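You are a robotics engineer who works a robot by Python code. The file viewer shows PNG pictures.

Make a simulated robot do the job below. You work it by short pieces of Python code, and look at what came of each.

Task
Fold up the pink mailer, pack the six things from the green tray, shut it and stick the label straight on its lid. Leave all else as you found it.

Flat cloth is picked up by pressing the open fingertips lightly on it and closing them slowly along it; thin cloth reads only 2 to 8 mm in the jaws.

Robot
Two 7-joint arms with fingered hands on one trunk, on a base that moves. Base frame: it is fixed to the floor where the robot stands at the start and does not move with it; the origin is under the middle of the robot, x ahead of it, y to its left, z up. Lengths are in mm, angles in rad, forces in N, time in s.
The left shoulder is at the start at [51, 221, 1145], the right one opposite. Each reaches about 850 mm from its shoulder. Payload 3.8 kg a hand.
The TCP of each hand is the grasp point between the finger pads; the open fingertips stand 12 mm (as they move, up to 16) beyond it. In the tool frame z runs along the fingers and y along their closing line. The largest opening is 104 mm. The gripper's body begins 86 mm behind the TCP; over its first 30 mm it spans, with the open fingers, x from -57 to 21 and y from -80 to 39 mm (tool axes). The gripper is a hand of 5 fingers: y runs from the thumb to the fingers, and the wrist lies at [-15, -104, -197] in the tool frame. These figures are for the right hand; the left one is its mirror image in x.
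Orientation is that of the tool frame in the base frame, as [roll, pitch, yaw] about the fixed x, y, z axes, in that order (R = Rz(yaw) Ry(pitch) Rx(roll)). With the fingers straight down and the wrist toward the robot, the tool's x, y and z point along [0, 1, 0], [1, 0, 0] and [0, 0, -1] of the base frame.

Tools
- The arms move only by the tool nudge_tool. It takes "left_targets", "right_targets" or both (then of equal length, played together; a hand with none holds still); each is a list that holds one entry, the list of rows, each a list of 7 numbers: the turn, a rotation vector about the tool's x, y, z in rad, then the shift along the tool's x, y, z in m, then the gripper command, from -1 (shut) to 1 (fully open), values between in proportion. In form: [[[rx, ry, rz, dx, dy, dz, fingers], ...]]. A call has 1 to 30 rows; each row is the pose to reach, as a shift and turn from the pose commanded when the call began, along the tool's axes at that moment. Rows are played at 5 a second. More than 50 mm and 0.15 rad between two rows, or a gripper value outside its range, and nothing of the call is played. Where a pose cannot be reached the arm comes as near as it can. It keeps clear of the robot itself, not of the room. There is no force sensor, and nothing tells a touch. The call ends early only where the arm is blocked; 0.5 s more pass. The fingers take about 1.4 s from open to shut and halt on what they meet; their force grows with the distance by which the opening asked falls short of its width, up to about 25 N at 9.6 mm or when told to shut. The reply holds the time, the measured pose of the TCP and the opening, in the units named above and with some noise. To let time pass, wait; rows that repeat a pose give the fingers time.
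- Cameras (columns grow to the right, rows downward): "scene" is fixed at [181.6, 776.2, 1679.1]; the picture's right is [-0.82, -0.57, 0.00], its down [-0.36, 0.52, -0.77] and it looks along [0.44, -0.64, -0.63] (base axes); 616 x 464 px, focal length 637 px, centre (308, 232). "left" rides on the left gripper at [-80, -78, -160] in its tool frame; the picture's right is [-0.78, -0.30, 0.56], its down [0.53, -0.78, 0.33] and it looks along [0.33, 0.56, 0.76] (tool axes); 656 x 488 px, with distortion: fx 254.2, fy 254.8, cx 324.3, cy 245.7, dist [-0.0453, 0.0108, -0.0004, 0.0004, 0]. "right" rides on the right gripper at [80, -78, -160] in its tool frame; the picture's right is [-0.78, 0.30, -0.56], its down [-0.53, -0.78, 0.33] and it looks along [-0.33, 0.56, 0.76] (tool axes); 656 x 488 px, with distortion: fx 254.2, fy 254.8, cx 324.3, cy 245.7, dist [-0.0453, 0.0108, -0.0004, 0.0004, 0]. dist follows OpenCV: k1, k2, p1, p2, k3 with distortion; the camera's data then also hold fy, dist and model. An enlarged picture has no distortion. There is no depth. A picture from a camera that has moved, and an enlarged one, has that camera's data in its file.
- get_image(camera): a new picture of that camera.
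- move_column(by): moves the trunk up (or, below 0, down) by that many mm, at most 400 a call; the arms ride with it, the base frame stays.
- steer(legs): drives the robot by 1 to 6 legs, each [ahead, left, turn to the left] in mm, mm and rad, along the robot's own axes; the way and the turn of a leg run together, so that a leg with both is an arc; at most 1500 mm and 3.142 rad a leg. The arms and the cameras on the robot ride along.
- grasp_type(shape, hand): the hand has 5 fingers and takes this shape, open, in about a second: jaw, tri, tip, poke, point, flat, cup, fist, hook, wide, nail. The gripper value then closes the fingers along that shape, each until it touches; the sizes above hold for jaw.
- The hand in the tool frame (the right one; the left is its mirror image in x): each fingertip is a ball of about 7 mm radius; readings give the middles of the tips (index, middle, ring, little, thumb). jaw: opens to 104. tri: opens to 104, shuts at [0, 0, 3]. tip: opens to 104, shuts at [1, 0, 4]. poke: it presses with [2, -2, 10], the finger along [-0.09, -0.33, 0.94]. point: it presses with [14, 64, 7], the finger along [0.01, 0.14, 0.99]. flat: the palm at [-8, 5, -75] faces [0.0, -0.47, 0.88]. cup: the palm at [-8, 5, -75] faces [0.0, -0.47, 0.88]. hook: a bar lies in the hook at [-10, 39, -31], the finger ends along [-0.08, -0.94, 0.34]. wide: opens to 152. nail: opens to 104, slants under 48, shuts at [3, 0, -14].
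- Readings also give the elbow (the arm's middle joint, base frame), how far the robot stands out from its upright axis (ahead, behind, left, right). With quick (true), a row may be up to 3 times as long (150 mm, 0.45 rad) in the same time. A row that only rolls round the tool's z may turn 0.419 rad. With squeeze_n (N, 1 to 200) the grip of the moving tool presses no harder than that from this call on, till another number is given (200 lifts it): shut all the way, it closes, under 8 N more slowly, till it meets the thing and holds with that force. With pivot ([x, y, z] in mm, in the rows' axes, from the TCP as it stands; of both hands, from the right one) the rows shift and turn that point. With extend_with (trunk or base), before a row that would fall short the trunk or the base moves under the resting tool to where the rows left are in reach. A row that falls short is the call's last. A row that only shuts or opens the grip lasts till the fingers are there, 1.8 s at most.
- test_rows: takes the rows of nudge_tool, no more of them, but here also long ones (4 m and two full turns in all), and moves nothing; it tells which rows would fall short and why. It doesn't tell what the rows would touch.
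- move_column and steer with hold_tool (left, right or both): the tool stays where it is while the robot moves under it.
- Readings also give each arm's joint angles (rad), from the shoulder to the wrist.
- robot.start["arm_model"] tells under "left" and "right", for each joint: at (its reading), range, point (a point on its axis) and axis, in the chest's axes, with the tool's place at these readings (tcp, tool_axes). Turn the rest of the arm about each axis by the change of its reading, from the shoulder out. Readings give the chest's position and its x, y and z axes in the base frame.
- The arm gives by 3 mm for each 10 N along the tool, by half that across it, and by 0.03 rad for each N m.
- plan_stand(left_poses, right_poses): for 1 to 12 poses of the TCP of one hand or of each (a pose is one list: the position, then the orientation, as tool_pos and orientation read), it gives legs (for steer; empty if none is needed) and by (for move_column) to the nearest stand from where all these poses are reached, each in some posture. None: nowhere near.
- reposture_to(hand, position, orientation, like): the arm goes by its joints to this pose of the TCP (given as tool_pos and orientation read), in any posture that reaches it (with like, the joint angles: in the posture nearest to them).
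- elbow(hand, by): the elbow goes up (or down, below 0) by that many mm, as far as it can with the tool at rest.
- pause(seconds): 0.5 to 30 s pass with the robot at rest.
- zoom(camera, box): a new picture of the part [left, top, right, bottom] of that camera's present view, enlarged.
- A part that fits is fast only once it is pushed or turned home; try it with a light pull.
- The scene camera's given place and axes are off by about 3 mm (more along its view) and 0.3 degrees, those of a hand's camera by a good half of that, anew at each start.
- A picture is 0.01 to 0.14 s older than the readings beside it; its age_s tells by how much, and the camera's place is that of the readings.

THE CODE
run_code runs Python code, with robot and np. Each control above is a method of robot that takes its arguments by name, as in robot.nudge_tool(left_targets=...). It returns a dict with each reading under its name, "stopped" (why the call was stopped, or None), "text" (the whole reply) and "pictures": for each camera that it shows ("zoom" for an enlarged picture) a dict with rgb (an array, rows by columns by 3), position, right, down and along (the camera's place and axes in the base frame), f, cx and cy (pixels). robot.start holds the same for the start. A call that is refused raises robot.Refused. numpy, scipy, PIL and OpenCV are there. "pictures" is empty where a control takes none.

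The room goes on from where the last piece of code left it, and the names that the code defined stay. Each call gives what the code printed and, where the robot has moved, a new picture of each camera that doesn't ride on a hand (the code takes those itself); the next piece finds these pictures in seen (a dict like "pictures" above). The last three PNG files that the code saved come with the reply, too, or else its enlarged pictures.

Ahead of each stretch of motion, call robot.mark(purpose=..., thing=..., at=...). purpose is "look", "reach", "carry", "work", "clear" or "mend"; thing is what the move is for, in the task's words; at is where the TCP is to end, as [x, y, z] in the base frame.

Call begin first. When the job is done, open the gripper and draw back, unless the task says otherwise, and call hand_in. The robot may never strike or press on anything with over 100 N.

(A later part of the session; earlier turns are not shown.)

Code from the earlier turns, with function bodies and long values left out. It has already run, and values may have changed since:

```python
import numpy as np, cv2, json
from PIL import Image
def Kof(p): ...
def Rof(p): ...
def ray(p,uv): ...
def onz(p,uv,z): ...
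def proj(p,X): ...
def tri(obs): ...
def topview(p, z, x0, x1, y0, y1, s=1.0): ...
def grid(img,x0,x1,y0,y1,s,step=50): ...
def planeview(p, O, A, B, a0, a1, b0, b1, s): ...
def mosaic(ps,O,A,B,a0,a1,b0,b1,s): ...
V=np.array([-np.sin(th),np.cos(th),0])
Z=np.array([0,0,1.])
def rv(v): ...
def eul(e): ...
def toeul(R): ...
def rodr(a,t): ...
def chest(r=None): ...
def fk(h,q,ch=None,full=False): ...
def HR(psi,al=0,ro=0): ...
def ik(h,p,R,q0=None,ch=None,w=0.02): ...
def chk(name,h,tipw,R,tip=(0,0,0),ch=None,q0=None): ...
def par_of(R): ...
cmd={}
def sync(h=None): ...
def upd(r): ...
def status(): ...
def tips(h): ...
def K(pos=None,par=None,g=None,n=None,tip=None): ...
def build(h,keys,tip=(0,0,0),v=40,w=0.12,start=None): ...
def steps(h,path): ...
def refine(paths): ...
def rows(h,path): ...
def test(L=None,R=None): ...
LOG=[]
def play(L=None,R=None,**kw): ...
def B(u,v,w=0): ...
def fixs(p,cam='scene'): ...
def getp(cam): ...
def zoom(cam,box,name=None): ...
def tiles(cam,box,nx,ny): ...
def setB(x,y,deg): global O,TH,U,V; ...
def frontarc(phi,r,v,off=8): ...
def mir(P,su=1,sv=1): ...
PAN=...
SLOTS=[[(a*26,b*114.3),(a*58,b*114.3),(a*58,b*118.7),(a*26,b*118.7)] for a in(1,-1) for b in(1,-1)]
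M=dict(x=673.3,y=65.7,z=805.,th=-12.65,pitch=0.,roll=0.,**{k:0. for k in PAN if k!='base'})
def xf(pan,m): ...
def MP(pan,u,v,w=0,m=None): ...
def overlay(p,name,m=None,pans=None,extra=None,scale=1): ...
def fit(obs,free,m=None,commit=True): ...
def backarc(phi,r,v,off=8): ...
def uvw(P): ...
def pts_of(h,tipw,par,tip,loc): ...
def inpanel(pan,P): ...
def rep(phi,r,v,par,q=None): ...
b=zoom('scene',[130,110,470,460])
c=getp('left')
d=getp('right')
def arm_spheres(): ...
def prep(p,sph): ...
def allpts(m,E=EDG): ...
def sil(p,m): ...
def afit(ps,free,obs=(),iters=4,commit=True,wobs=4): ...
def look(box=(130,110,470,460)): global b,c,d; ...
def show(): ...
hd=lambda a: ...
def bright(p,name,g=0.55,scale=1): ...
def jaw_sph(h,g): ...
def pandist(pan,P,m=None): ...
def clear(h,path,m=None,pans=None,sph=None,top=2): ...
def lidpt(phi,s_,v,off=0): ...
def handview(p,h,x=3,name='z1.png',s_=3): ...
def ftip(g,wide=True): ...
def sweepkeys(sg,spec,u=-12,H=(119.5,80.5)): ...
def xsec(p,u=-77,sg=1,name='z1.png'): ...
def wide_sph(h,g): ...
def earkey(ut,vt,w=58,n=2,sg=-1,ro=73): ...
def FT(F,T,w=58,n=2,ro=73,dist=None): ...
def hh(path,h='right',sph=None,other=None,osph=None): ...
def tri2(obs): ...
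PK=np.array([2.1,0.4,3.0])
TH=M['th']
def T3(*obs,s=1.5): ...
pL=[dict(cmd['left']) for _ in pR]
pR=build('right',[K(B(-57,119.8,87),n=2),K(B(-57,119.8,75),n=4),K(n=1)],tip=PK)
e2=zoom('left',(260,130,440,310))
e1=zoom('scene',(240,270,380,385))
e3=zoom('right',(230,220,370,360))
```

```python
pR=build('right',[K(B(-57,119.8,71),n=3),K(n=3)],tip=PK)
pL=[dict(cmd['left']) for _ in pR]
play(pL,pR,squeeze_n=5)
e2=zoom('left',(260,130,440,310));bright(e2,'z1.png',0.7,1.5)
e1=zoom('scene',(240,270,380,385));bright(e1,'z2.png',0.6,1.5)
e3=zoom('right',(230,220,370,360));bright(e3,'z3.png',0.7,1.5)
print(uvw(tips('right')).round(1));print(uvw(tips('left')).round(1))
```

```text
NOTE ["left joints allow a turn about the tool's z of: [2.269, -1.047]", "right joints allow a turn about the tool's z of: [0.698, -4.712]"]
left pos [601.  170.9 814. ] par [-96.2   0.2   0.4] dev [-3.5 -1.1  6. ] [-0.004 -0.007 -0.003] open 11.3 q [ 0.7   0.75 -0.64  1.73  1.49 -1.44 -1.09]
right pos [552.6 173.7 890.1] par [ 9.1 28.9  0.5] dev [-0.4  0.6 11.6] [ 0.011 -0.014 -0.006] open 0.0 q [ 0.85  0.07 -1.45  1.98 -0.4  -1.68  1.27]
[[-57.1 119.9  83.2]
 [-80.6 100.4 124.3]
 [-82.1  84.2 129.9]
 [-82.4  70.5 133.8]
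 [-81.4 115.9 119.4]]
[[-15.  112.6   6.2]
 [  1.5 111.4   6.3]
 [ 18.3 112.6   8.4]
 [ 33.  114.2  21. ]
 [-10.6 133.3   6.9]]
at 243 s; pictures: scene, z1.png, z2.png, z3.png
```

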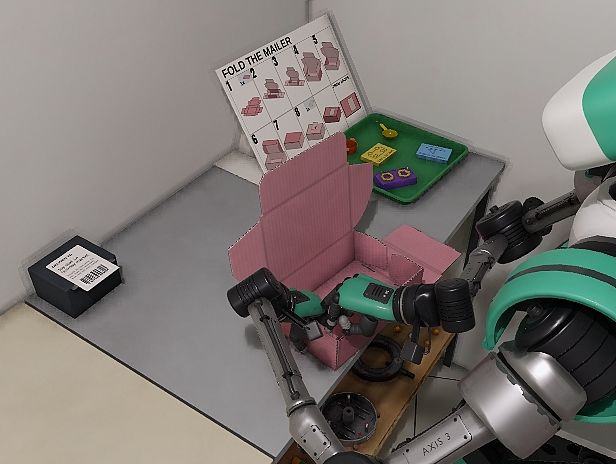

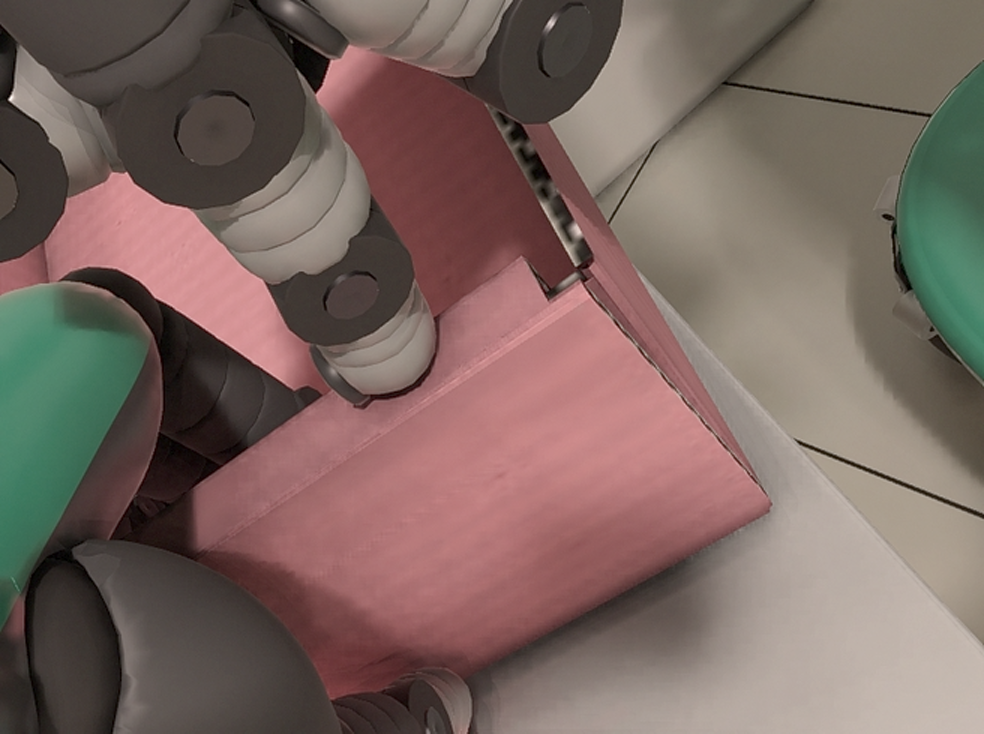

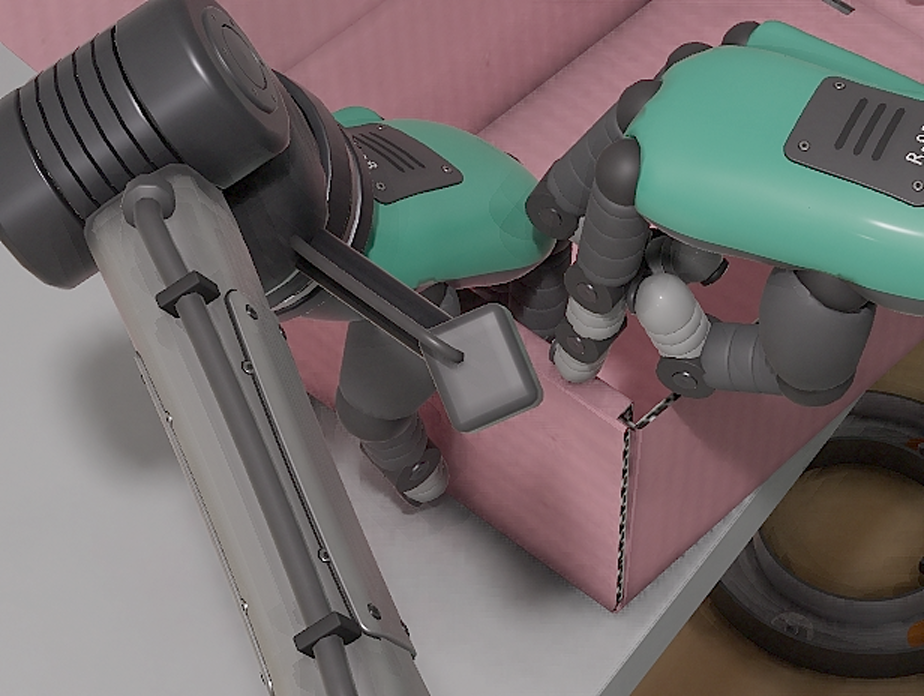

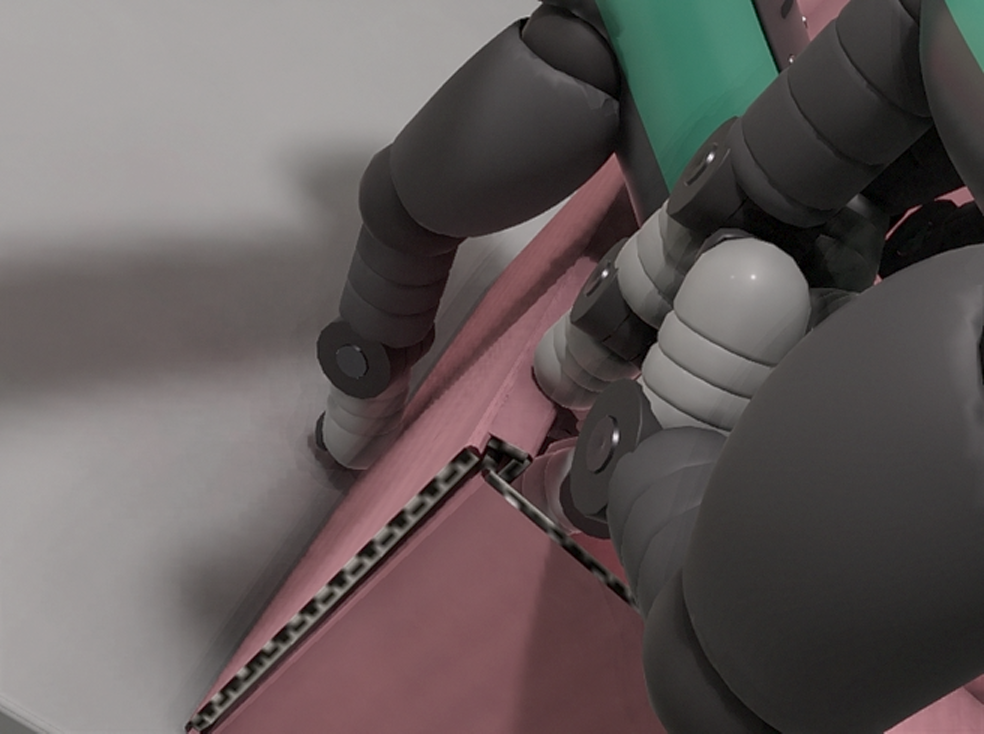

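```python
f3=zoom('right',(270,280,350,340));bright(f3,'z1.png',0.6,1.5)
f2=zoom('left',(330,165,410,225));bright(f2,'z2.png',0.7,1.5)
f1=zoom('scene',(315,320,365,357));bright(f1,'z3.png',0.6,1.5)
print(uvw(f3['position']).round(),uvw(f2['position']).round())
print({k:PAN[k] for k in('oL','sL','iL','base')},SLOTS)
```

```text
[-220.  148.  187.] [-94. 196. 169.]
{'oL': ('base', (0, 123.5), (1, 0), [(-80.5, 123.5), (-80.5, 201), (80.5, 201), (80.5, 123.5)]), 'sL': ('oL', (0, 201), (1, 0), [(-77, 201), (-77, 207.5), (77, 207.5), (77, 201)]), 'iL': ('sL', (0, 207.5), (1, 0), [(-77, 207.5), (-73.5, 283.5), (-57, 283.5), (-55, 286.5), (-29, 286.5), (-27, 283.5), (27, 283.5), (29, 286.5), (55, 286.5), (57, 283.5), (73.5, 283.5), (77, 207.5)]), 'base': (None, None, None, [(-79, -123.5), (-79, 123.5), (79, 123.5), (79, -123.5)])} [[(26, 114.3), (58, 114.3), (58, 118.7), (26, 118.7)], [(26, -114.3), (58, -114.3), (58, -118.7), (26, -118.7)], [(-26, 114.3), (-58, 114.3), (-58, 118.7), (-26, 118.7)], [(-26, -114.3), (-58, -114.3), (-58, -118.7), (-26, -118.7)]]
at 243 s; pictures: z1.png, z2.png, z3.png
```

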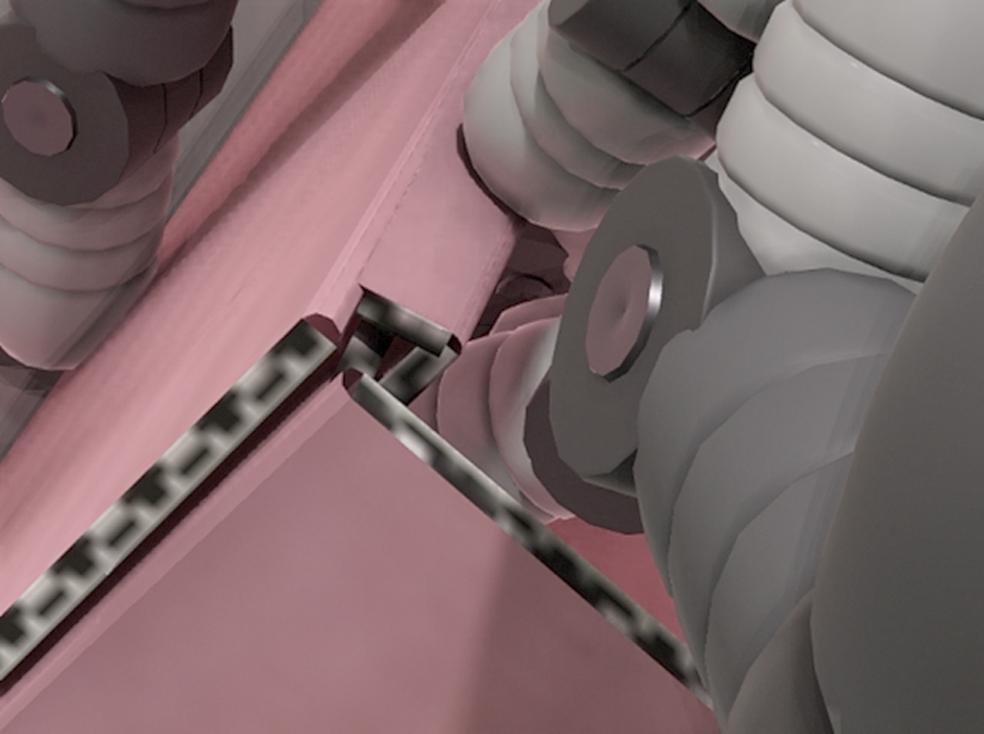

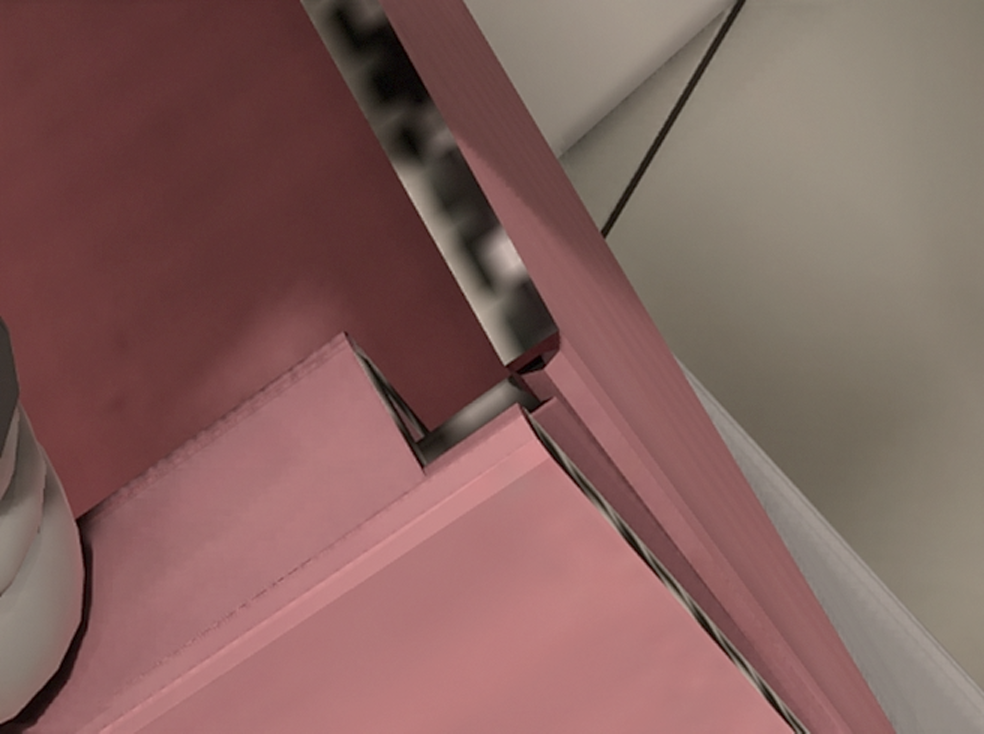

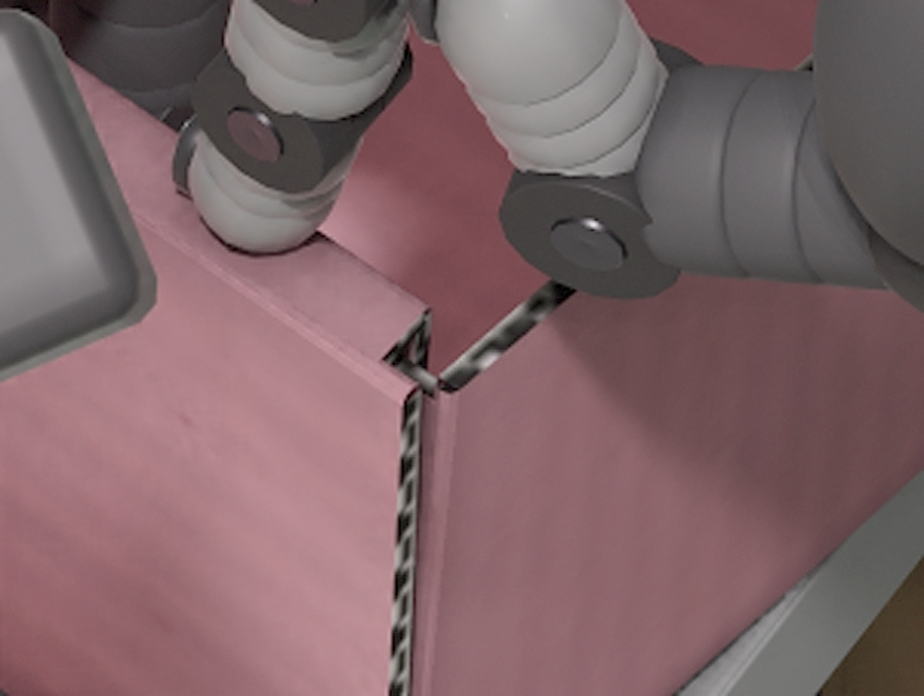

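```python
def xs2(p,u,v0,v1,w0,w1,sc=30,name='z1.png'):
    im=planeview(p,B(u,0,0),Z,V,w0,w1,v0,v1,sc).copy();im=(255*(im/255.)**0.55).astype(np.uint8)
    H,W=im.shape[:2]
    for vv in range(v0,v1+1,2): cv2.line(im,(int((v1-vv)*sc),0),(int((v1-vv)*sc),H),(120,200,200),1);cv2.putText(im,str(vv),(int((v1-vv)*sc)+2,12),0,0.4,(255,255,0))
    for ww in range(w0,w1+1,2): cv2.line(im,(0,int((w1-ww)*sc)),(W,int((w1-ww)*sc)),(120,200,200),1);cv2.putText(im,str(ww),(2,int((w1-ww)*sc)-2),0,0.4,(255,255,0))
    if name: Image.fromarray(im).save(name)
    return im
print(uvw(T3((f2,(347,332)),(f3,(455,337)))).round(1),uvw(T3((f2,(425,469)),(f3,(361,287)))).round(1),uvw(T3((f2,(550,456)),(f3,(304,318)))).round(1))
xs2(f3,-76,108,132,66,88)
xs2(f1,-76,108,132,66,88,name='z2.png')
```

```text
[-77.1 118.4  80.8] [-77.  124.3  79. ] [-81.  126.   77.9]
at 243 s; pictures: z1.png, z2.png
```

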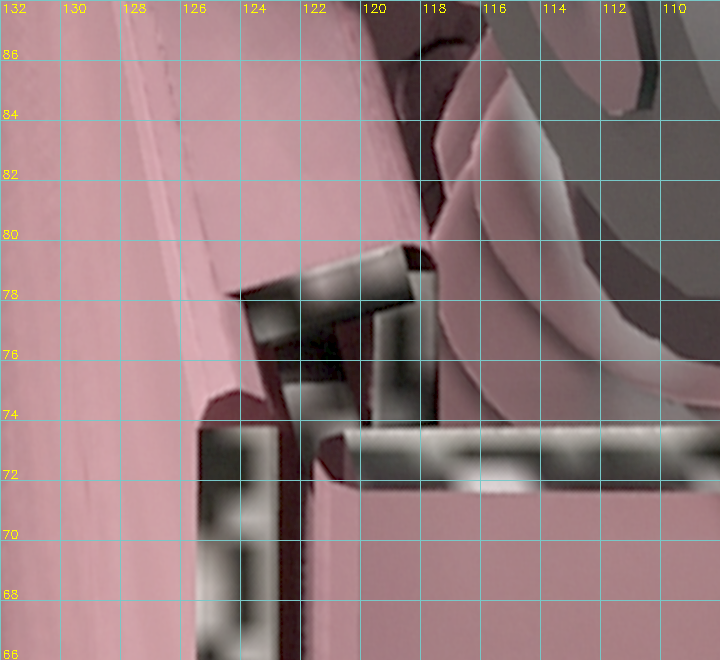

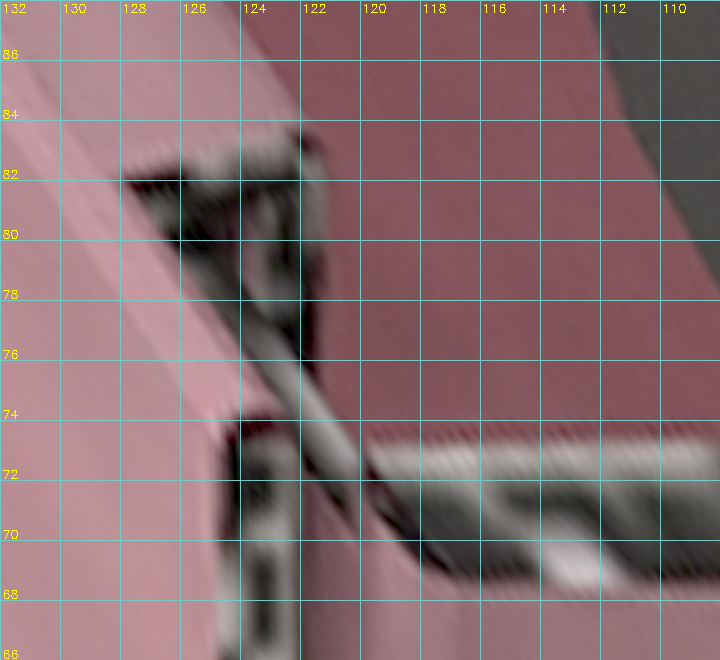

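```python
pR=build('right',[K(B(-57,119.8,71),n=2),K(B(-58,117,102),n=2),K(B(-50,60,122),(TH+38,26,0),n=3),K(B(-30,-10,122),(TH+58,24,0),n=3)],tip=PK)
pL=[dict(cmd['left']) for _ in pR]
test(pL,pR)
clear('right',pR[4:],pans=['lid','flR','tuck','front','efR'])
robot.mark(purpose='look',thing='left tabs of the pink mailer',at=list(map(float,pR[-1]['p'])))
play(pL,pR,squeeze_n=14)
look();bright(d,'z1.png',0.6,1.5)
print(proj(d,[B(-42,115,0),B(42,115,0)]))
```

```text
10 rows; every row is in reach
left fingertips at the last pose, as now bent (base frame): [[595.0, 164.0, 806.0], [611.0, 160.0, 806.0], [628.0, 158.0, 808.0], [643.0, 158.0, 821.0], [603.0, 183.0, 807.0]]
right fingertips at the last pose, as now bent (base frame): [[561.0, 43.0, 929.0], [553.0, 17.0, 972.0], [561.0, 2.0, 978.0], [567.0, -9.0, 983.0], [543.0, 29.0, 967.0]]
0 [-57. 103. 114.] [(19, 'front', 'thtip'), (74, 'lid', 'f2tip')] low 881 thtip
1 [-54.  81. 121.] [(17, 'front', 'thtip'), (70, 'lid', 'f2tip')] low 890 thtip
2 [-50.  57. 125.] [(15, 'front', 'thtip'), (67, 'lid', 'f3dist')] low 893 thtip
3 [-45.  35. 125.] [(13, 'front', 'thtip'), (61, 'lid', 'f3dist')] low 894 thtip
4 [-38.  12. 125.] [(14, 'front', 'thtip'), (53, 'lid', 'f3mid')] low 895 thtip
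5 [-29. -12. 125.] [(22, 'front', 'thtip'), (45, 'lid', 'f3mid')] low 895 thtip
NOTE ["left joints allow a turn about the tool's z of: [2.269, -2.618]", "right joints allow a turn about the tool's z of: [1.396, -3.84]"]
left pos [601.9 171.5 813.6] par [-96.2   0.3   0.4] dev [-2.6 -0.5  5.6] [-0.005 -0.006 -0.003] open 9.6 q [ 0.7   0.75 -0.64  1.73  1.49 -1.44 -1.09]
right pos [558.2  41.4 929.5] par [49.1 24.2  0.1] dev [-4.2  0.9 -0.1] [ 0.003 -0.001 -0.006] open 0.0 q [ 0.97  0.92 -1.14  2.4   0.56 -0.83  0.67]
[[210.648 257.052]
 [268.116 263.732]]
at 247 s; pictures: scene, z1.png
```

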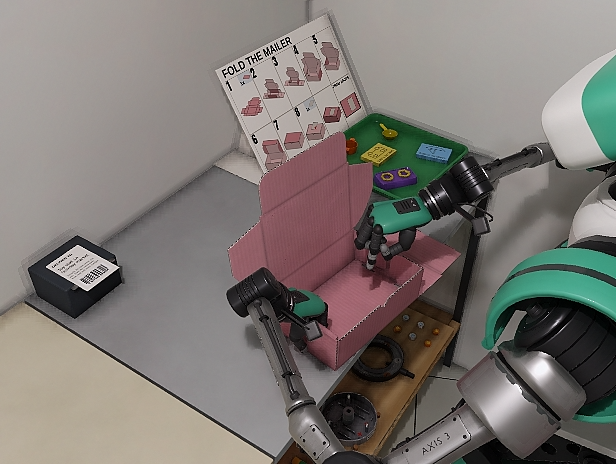

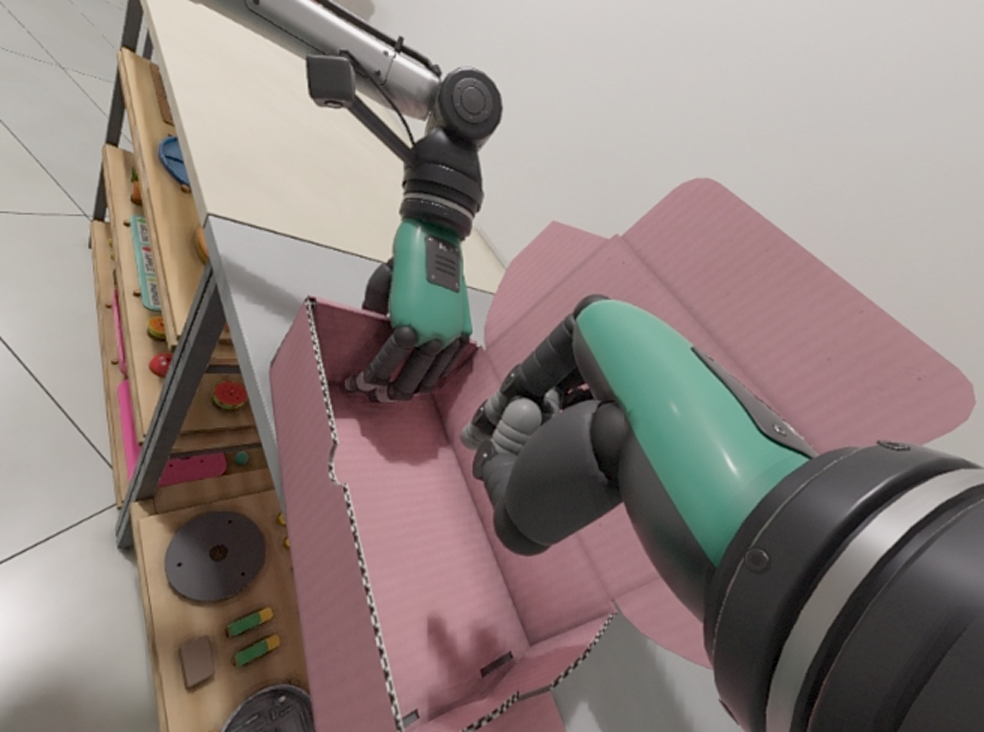

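```python
g3=zoom('right',(200,195,320,285));bright(g3,'z1.png',0.45,1.5)
print(uvw(g3['position']).round())
overlay(bright(g3,None,0.45),'z2.png',pans=['base'],scale=1.5)
f2=zoom('left',(330,165,410,225));bright(f2,'z3.png',0.7,1.5)
```

```text
[-170.  -85.  239.]
at 247 s; pictures: z1.png, z2.png, z3.png
```

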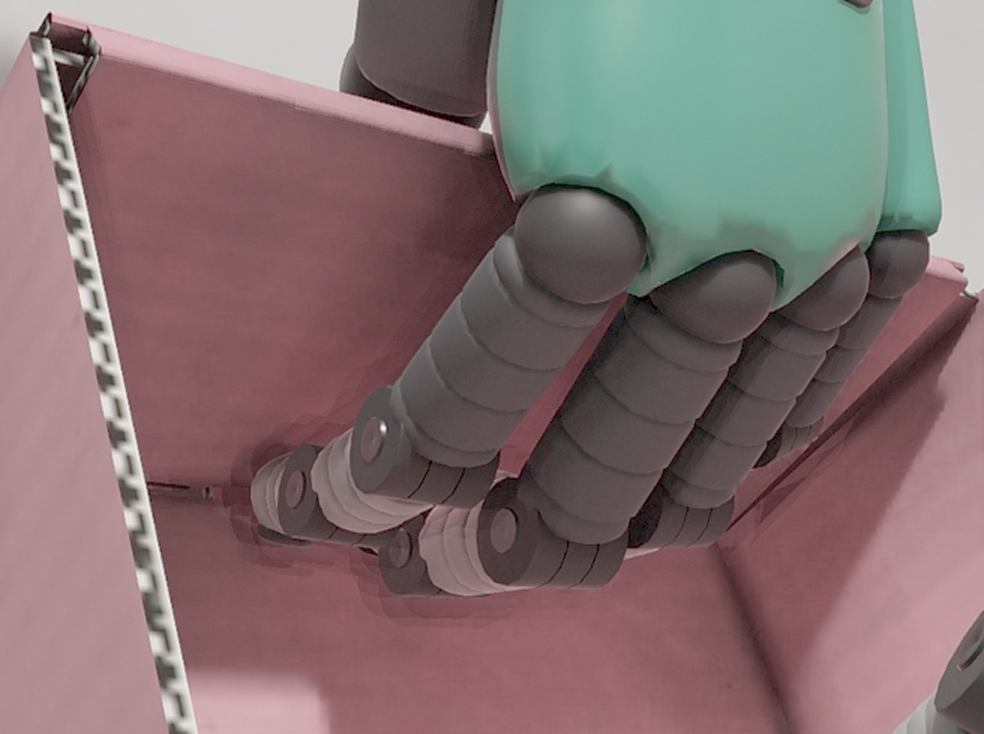

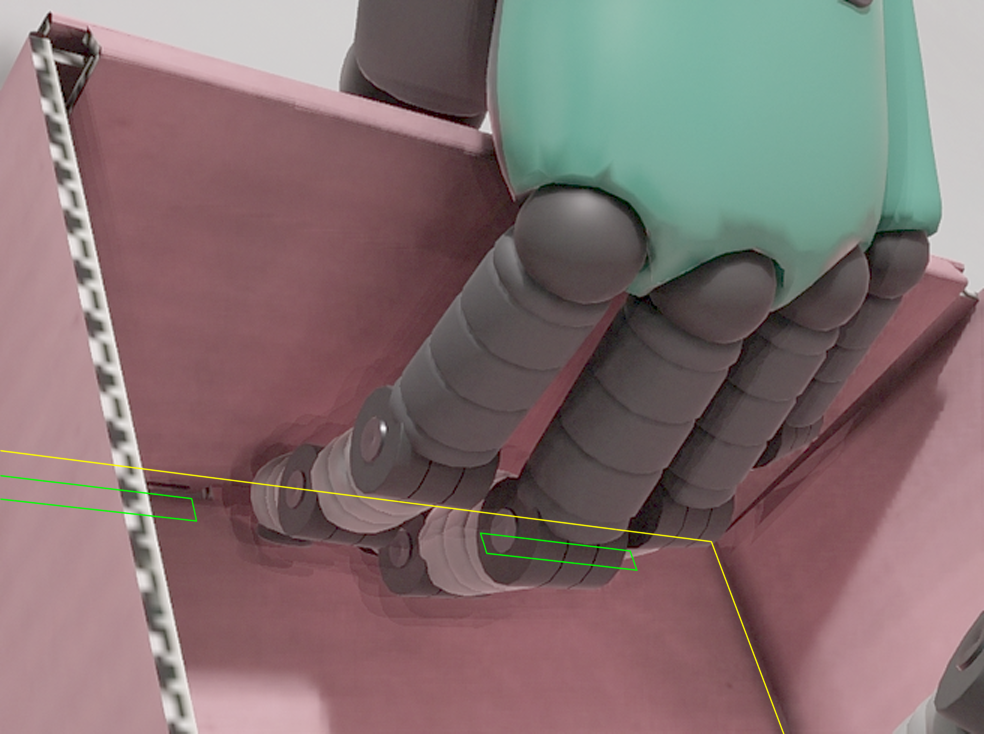

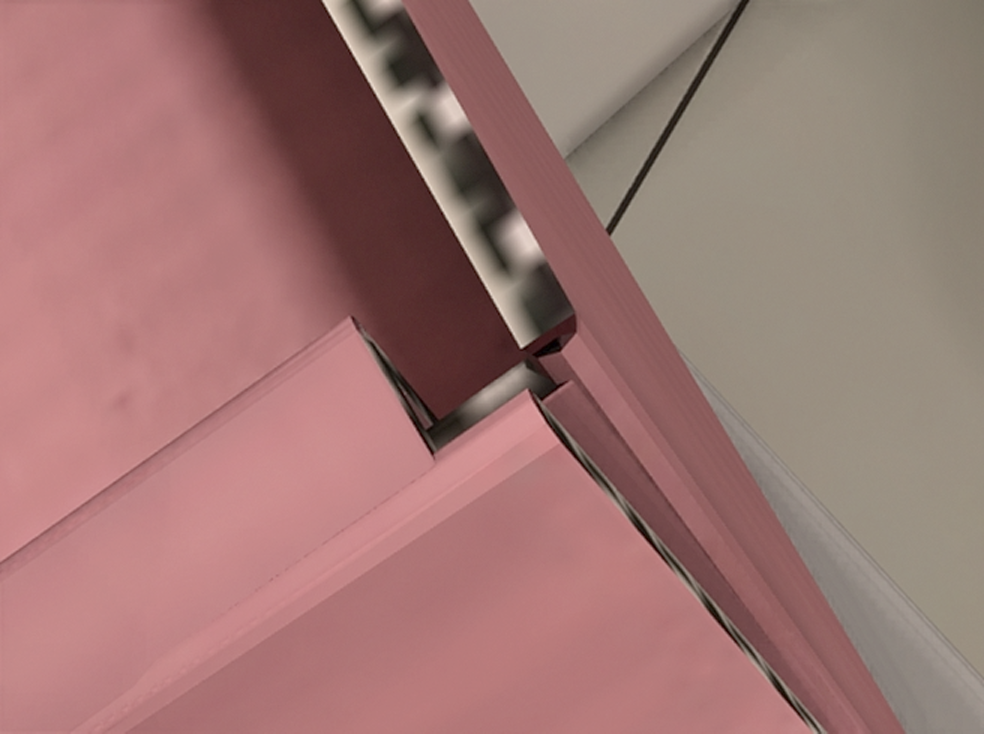

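```python
def zavg(cam,box,n=6):
    ps=[zoom(cam,box) for _ in range(n)];q=dict(ps[0]);q['rgb']=np.mean([p['rgb'].astype(float) for p in ps],axis=0)
    return q
def stretch(q,name,crop=None,scale=1.5,lo=1,hi=99,g=0.8):
    im=q['rgb'].astype(float)
    if crop: im=im[crop[1]:crop[3],crop[0]:crop[2]]
    a,b_=np.percentile(im,lo),np.percentile(im,hi);im=(255*np.clip((im-a)/(b_-a),0,1)**g).astype(np.uint8)
    im=cv2.resize(im,None,fx=scale,fy=scale,interpolation=cv2.INTER_CUBIC)
    if name: Image.fromarray(im).save(name)
    return im
g4=zavg('right',(208,243,244,270));stretch(g4,'z1.png',hi=80)
print(g4['f'])
```

```text
3825.3
at 247 s; pictures: z1.png
```

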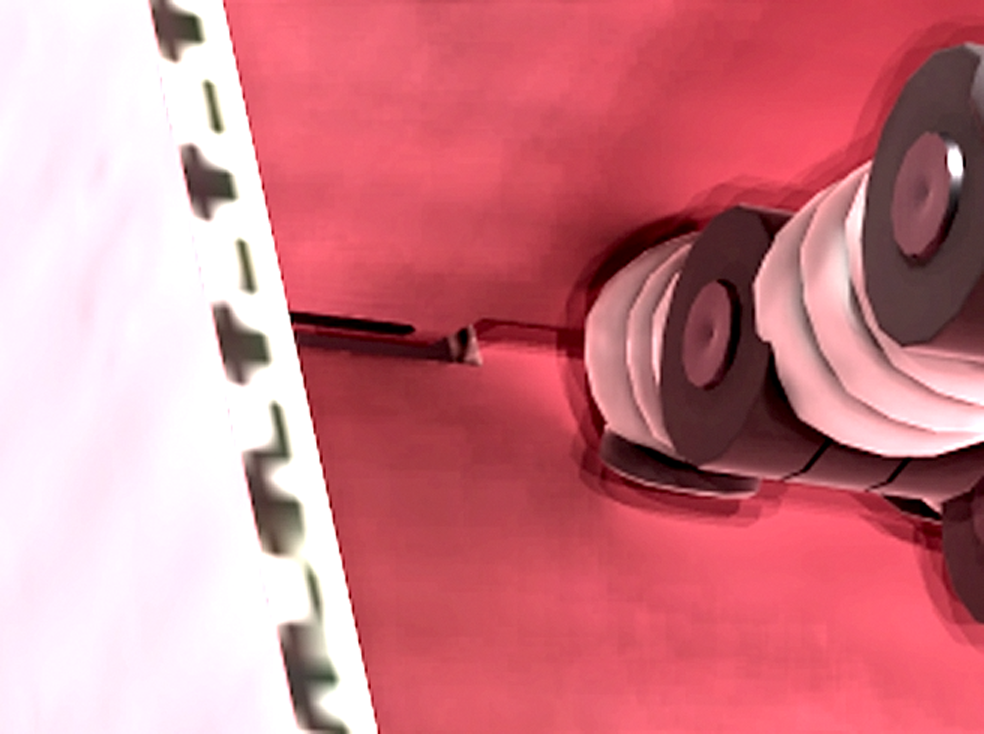

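```python
e2=zoom('left',(170,60,290,200));bright(e2,'z2.png',0.7,1.2)
e3=zoom('right',(290,388,430,487));bright(e3,'z1.png',0.7,1.2)
```

```text
at 247 s; pictures: z2.png, z1.png
```

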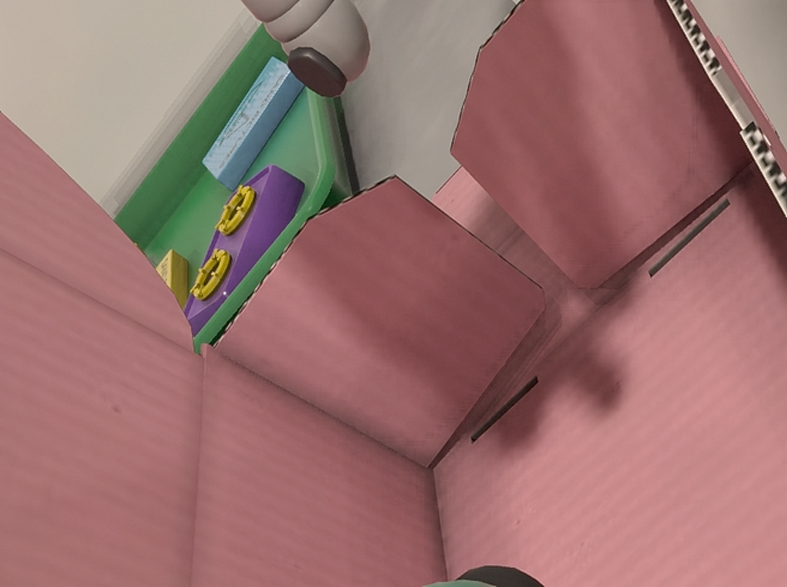

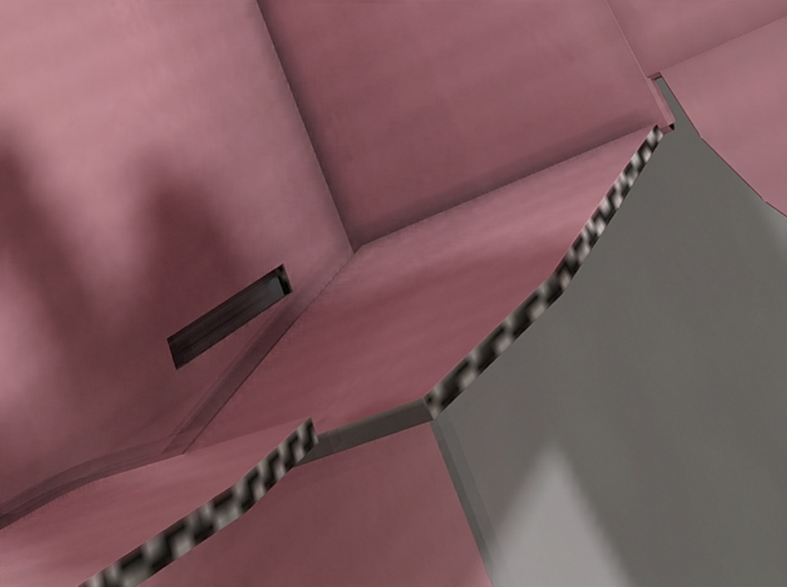

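```python
h_=uvw(T3((e2,(213,345)),(e3,(659,129)),s=1.2));m_=uvw(T3((e2,(308,218)),(e3,(556,283)),s=1.2));print(h_.round(1),m_.round(1))
ve=np.interp(46,[m_[0],h_[0]],[m_[1],h_[1]]);print(ve)
assert abs(ve+121.7)<3
ve=ve+1.1
pR=build('right',[K(B(15,-85,116),(TH+22,21,0),n=4),K(B(46,ve,99),(TH,20,0),n=3),K(B(48.5,ve,82),n=2),K(B(43,ve,77.5),n=2),K(B(34,ve,73),n=3)],tip=PK)
pL=[dict(cmd['left']) for _ in pR]
clear('right',pR[:8],pans=['lid','flR','tuck'],top=1)
robot.mark(purpose='mend',thing='back wall of the pink mailer',at=list(map(float,pR[-1]['p'])))
play(pL,pR,squeeze_n=12)
e2=zoom('left',(170,60,290,200));bright(e2,'z1.png',0.7,1.2)
e3=zoom('right',(230,240,350,400));bright(e3,'z2.png',0.7,1.2)
print(uvw(tips('right')).round(1))
```

```text
[  84.9 -113.9   76.4] [  37.8 -121.3   77.5]
-119.97315926940446
0 [-18. -35. 124.] [(32, 'lid', 'f3mid')] low 896 thtip
1 [ -7. -55. 123.] [(20, 'lid', 'f3mid')] low 895 thtip
2 [  4. -72. 121.] [(10, 'lid', 'f2tip')] low 894 thtip
3 [ 14. -87. 119.] [(-1, 'lid', 'f2tip')] low 892 thtip
4 [  26. -102.  115.] [(-8, 'flR', 'f2dist')] low 889 thtip
5 [  38. -115.  109.] [(-11, 'flR', 'f1mid')] low 883 thtip
6 [  45. -121.  102.] [(-5, 'flR', 'f0mid')] low 876 thtip
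7 [  46. -121.   92.] [(-2, 'flR', 'f0mid')] low 867 thtip
NOTE ["left joints allow a turn about the tool's z of: [2.269, -2.967]", "right joints allow a turn about the tool's z of: [1.047, -4.712]"]
left pos [601.8 172.1 813.6] par [-96.3   0.1   0.2] dev [-2.7  0.1  5.6] [-0.003 -0.004 -0.005] open 8.0 q [ 0.71  0.75 -0.63  1.73  1.5  -1.45 -1.09]
right pos [604.1 -76.  883.3] par [-8.7 20.  -0.2] dev [-3.2 -0.   2.6] [-0.004  0.001 -0.003] open 0.0 q [ 0.81  0.76 -1.14  2.36 -0.06 -1.67  1.34]
[[  31.8 -119.5   75.9]
 [   9.4 -130.8  121.2]
 [   4.1 -145.7  128. ]
 [   0.2 -158.6  132.7]
 [  12.6 -115.9  115.6]]
at 251 s; pictures: scene, z1.png, z2.png
```

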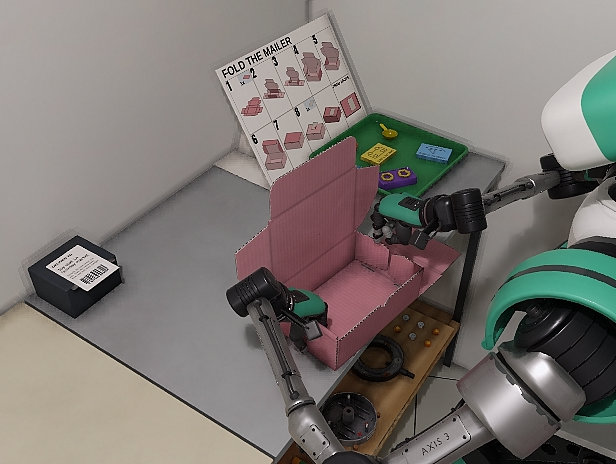

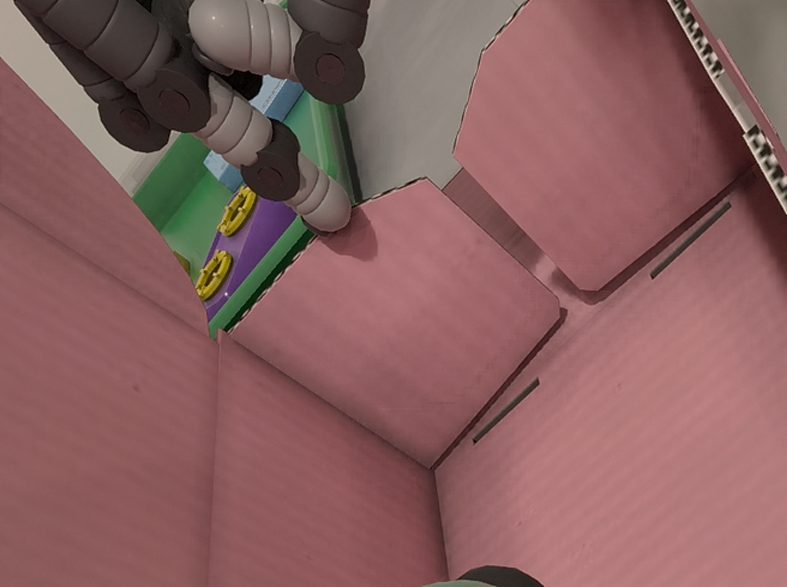

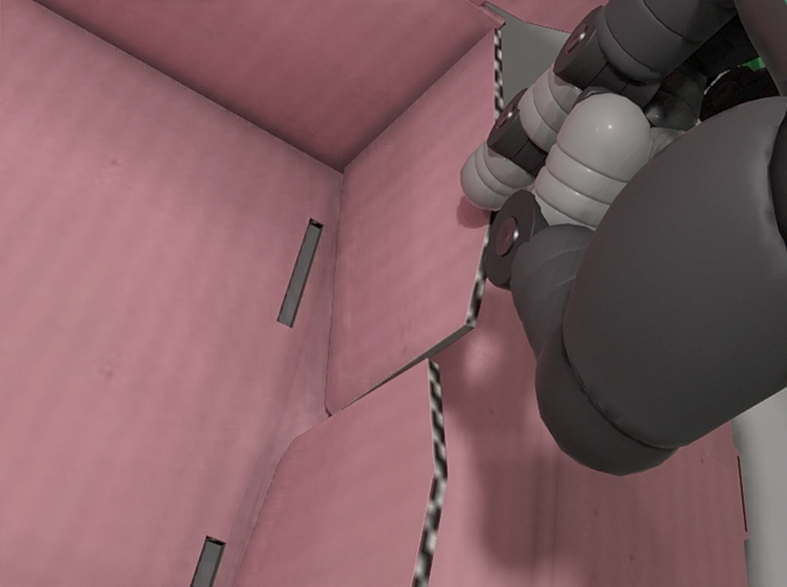

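```python
pR=build('right',[K(B(28,-114,100),n=2)],tip=PK)
robot.mark(purpose='reach',thing='top of the left wall of the pink mailer',at=list(map(float,B(-57,120,88))))
play(None,pR)
e2b=zoom('left',(170,60,290,200));bright(e2b,'z1.png',0.7,1.2)
f2=zoom('left',(330,165,410,225));bright(f2,'z3.png',0.7,1.5)
d=getp('right');print(proj(d,[B(42,115,0),B(-42,115,0)]));bright(d,'z2.png',0.6,1.5)
```

```text
NOTE ["right joints allow a turn about the tool's z of: [0.349, -4.712]"]
left pos [601.9 172.  813.6] par [-96.5   0.3   0.3] dev [-2.6  0.   5.6] [-0.006 -0.004 -0.008] open 8.0 q [ 0.71  0.75 -0.63  1.73  1.5  -1.45 -1.09]
right pos [600.  -71.5 909.9] par [-8.7 20.  -0.2] dev [-2.1 -1.2  2.2] [-0.004  0.001 -0.003] open 0.0 q [ 0.85  0.73 -1.11  2.4  -0.   -1.74  1.31]
[[  -9.993  192.269]
 [-269.999  274.16 ]]
at 252 s; pictures: scene, z1.png, z3.png, z2.png
```

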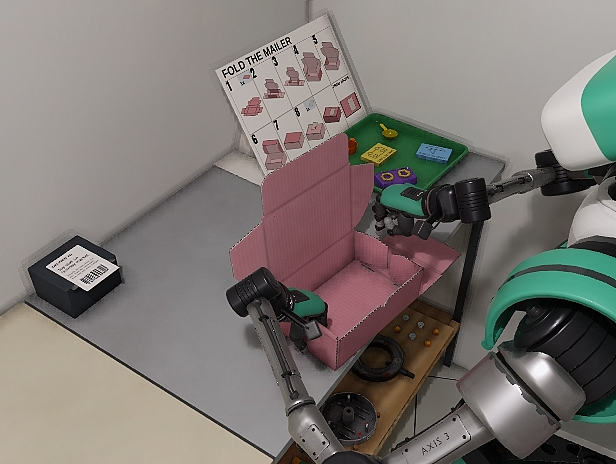

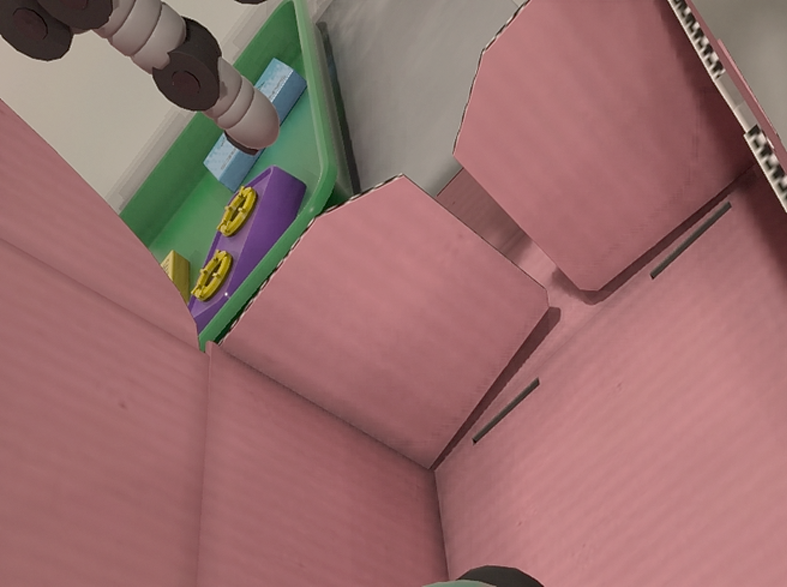

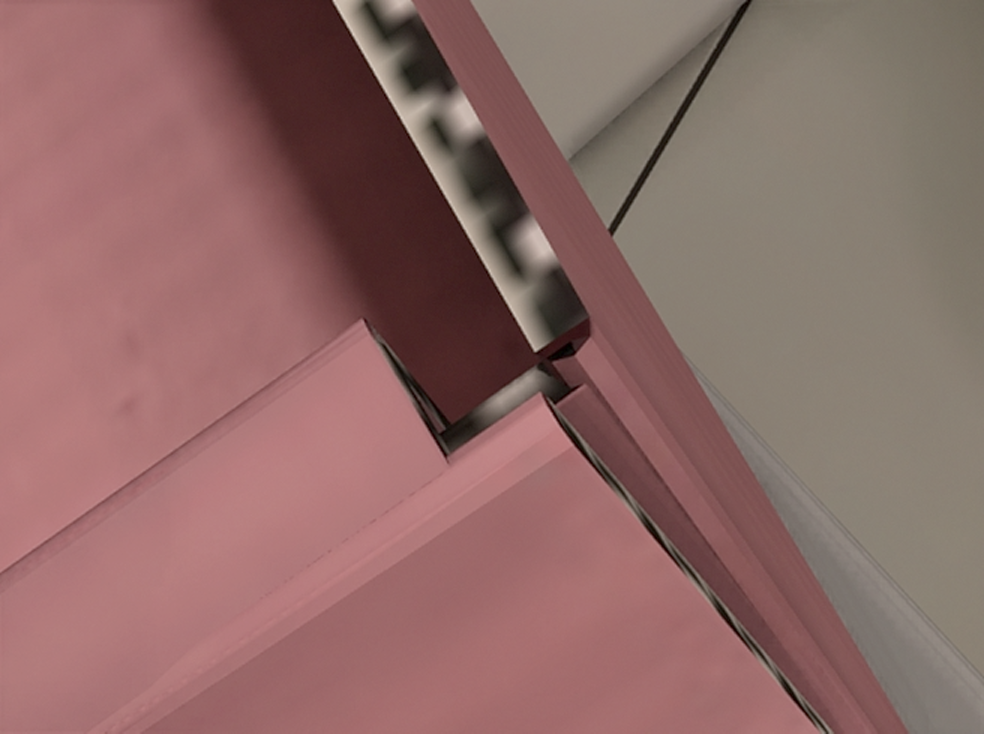

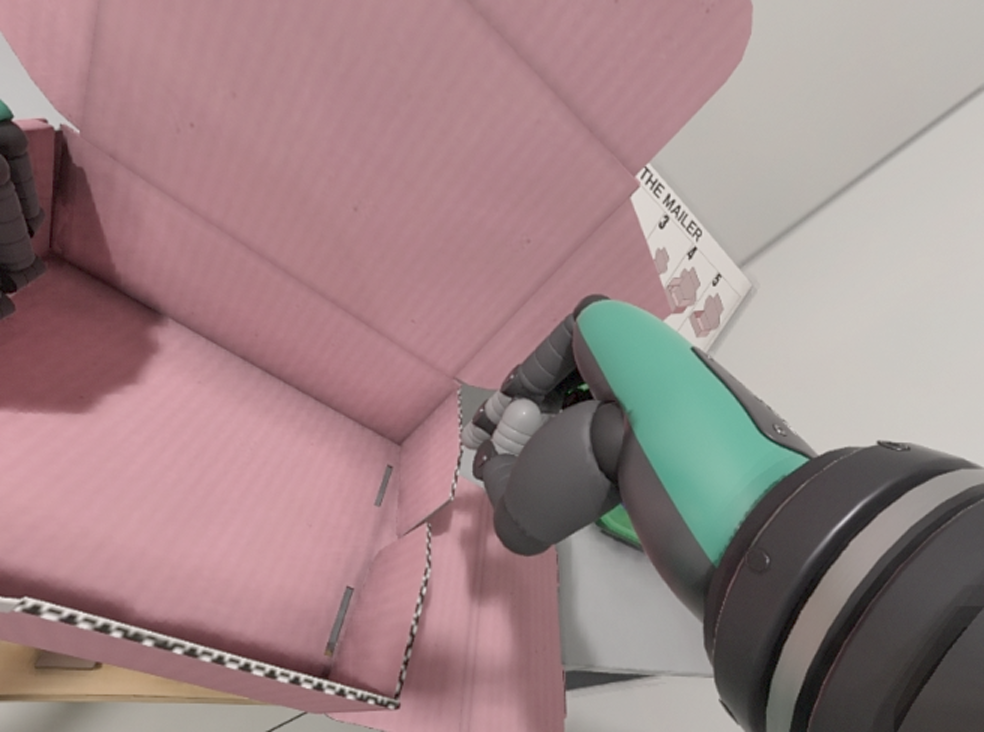

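```python
ve=-120.8
pR=build('right',[K(B(46.5,ve,91),n=2),K(B(47,ve,82),n=1),K(B(42,ve,77.5),n=2),K(B(34,ve,73),n=2)],tip=PK)
robot.mark(purpose='mend',thing='back wall of the pink mailer',at=list(map(float,pR[-1]['p'])))
play(None,pR)
e2=zoom('left',(170,60,290,200));bright(e2,'z1.png',0.7,1.2)
print(uvw(tips('right')).round(1)[0])
```

```text
NOTE ["right joints allow a turn about the tool's z of: [1.047, -4.712]"]
left pos [601.8 172.  813.6] par [-96.4   0.3   0.3] dev [-2.7  0.   5.6] [-0.005 -0.005 -0.006] open 8.0 q [ 0.71  0.75 -0.63  1.73  1.5  -1.45 -1.09]
right pos [604.2 -77.2 882.7] par [-8.6 20.2 -0.1] dev [-2.8  0.7  2. ] [-0.002 -0.003 -0.002] open 0.0 q [ 0.8   0.76 -1.13  2.36 -0.06 -1.66  1.34]
[  32.  -120.6   75.5]
at 254 s; pictures: scene, z1.png
```

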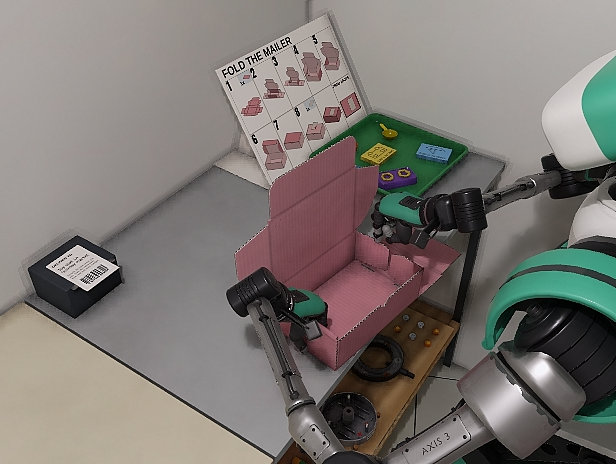

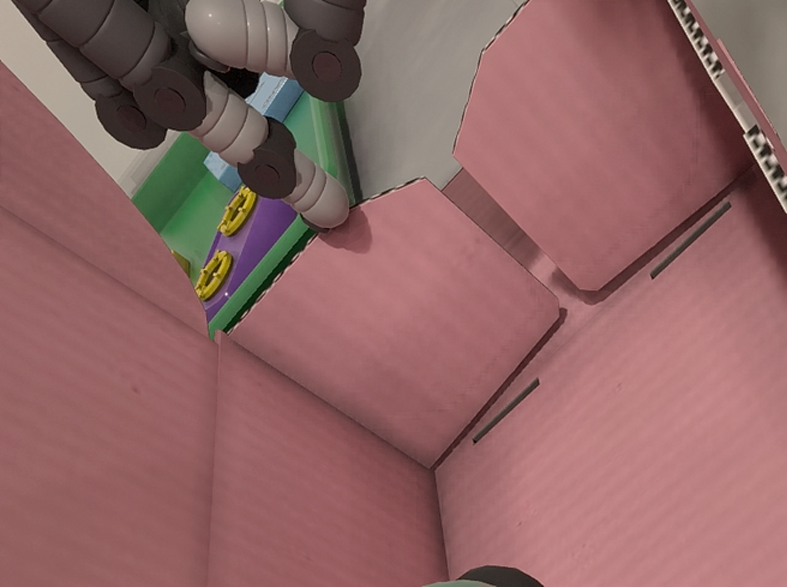

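```python
pR=build('right',[K(B(34,ve,73),n=3),K(B(28,-113,100),n=2),K(B(-45,0,122),(TH+10,25,0),n=4),K(B(-61,103,112),(TH+18,28,0),n=3),K(B(-57,119.8,93),n=2),K(B(-57,119.8,84),n=1),K(B(-57,119.8,69),n=4),K(n=1)],tip=PK)
pL=[dict(cmd['left']) for _ in pR]
robot.mark(purpose='work',thing='left inner wall of the pink mailer',at=list(map(float,pR[-1]['p'])))
play(pL,pR,squeeze_n=20)
f3=zoom('right',(270,280,350,340));xs2(f3,-76,108,132,66,88)
f2=zoom('left',(330,165,410,225));bright(f2,'z2.png',0.7,1.2)
print(uvw(tips('right')).round(1)[0])
```

```text
NOTE ["left joints allow a turn about the tool's z of: [2.269, -1.047]", "right joints allow a turn about the tool's z of: [0.698, -4.712]"]
left pos [601.5 172.1 813.6] par [-96.4   0.3   0.2] dev [-3.   0.1  5.6] [-0.005 -0.003 -0.006] open 6.1 q [ 0.71  0.75 -0.64  1.73  1.5  -1.45 -1.09]
right pos [550.  173.8 889. ] par [ 9.3 29.   0.6] dev [-3.   0.7 12.5] [ 0.013 -0.016 -0.003] open 0.0 q [ 0.94  0.08 -1.51  1.99 -0.33 -1.71  1.34]
[-58.5 120.7  82.5]
at 258 s; pictures: scene, z1.png, z2.png
```

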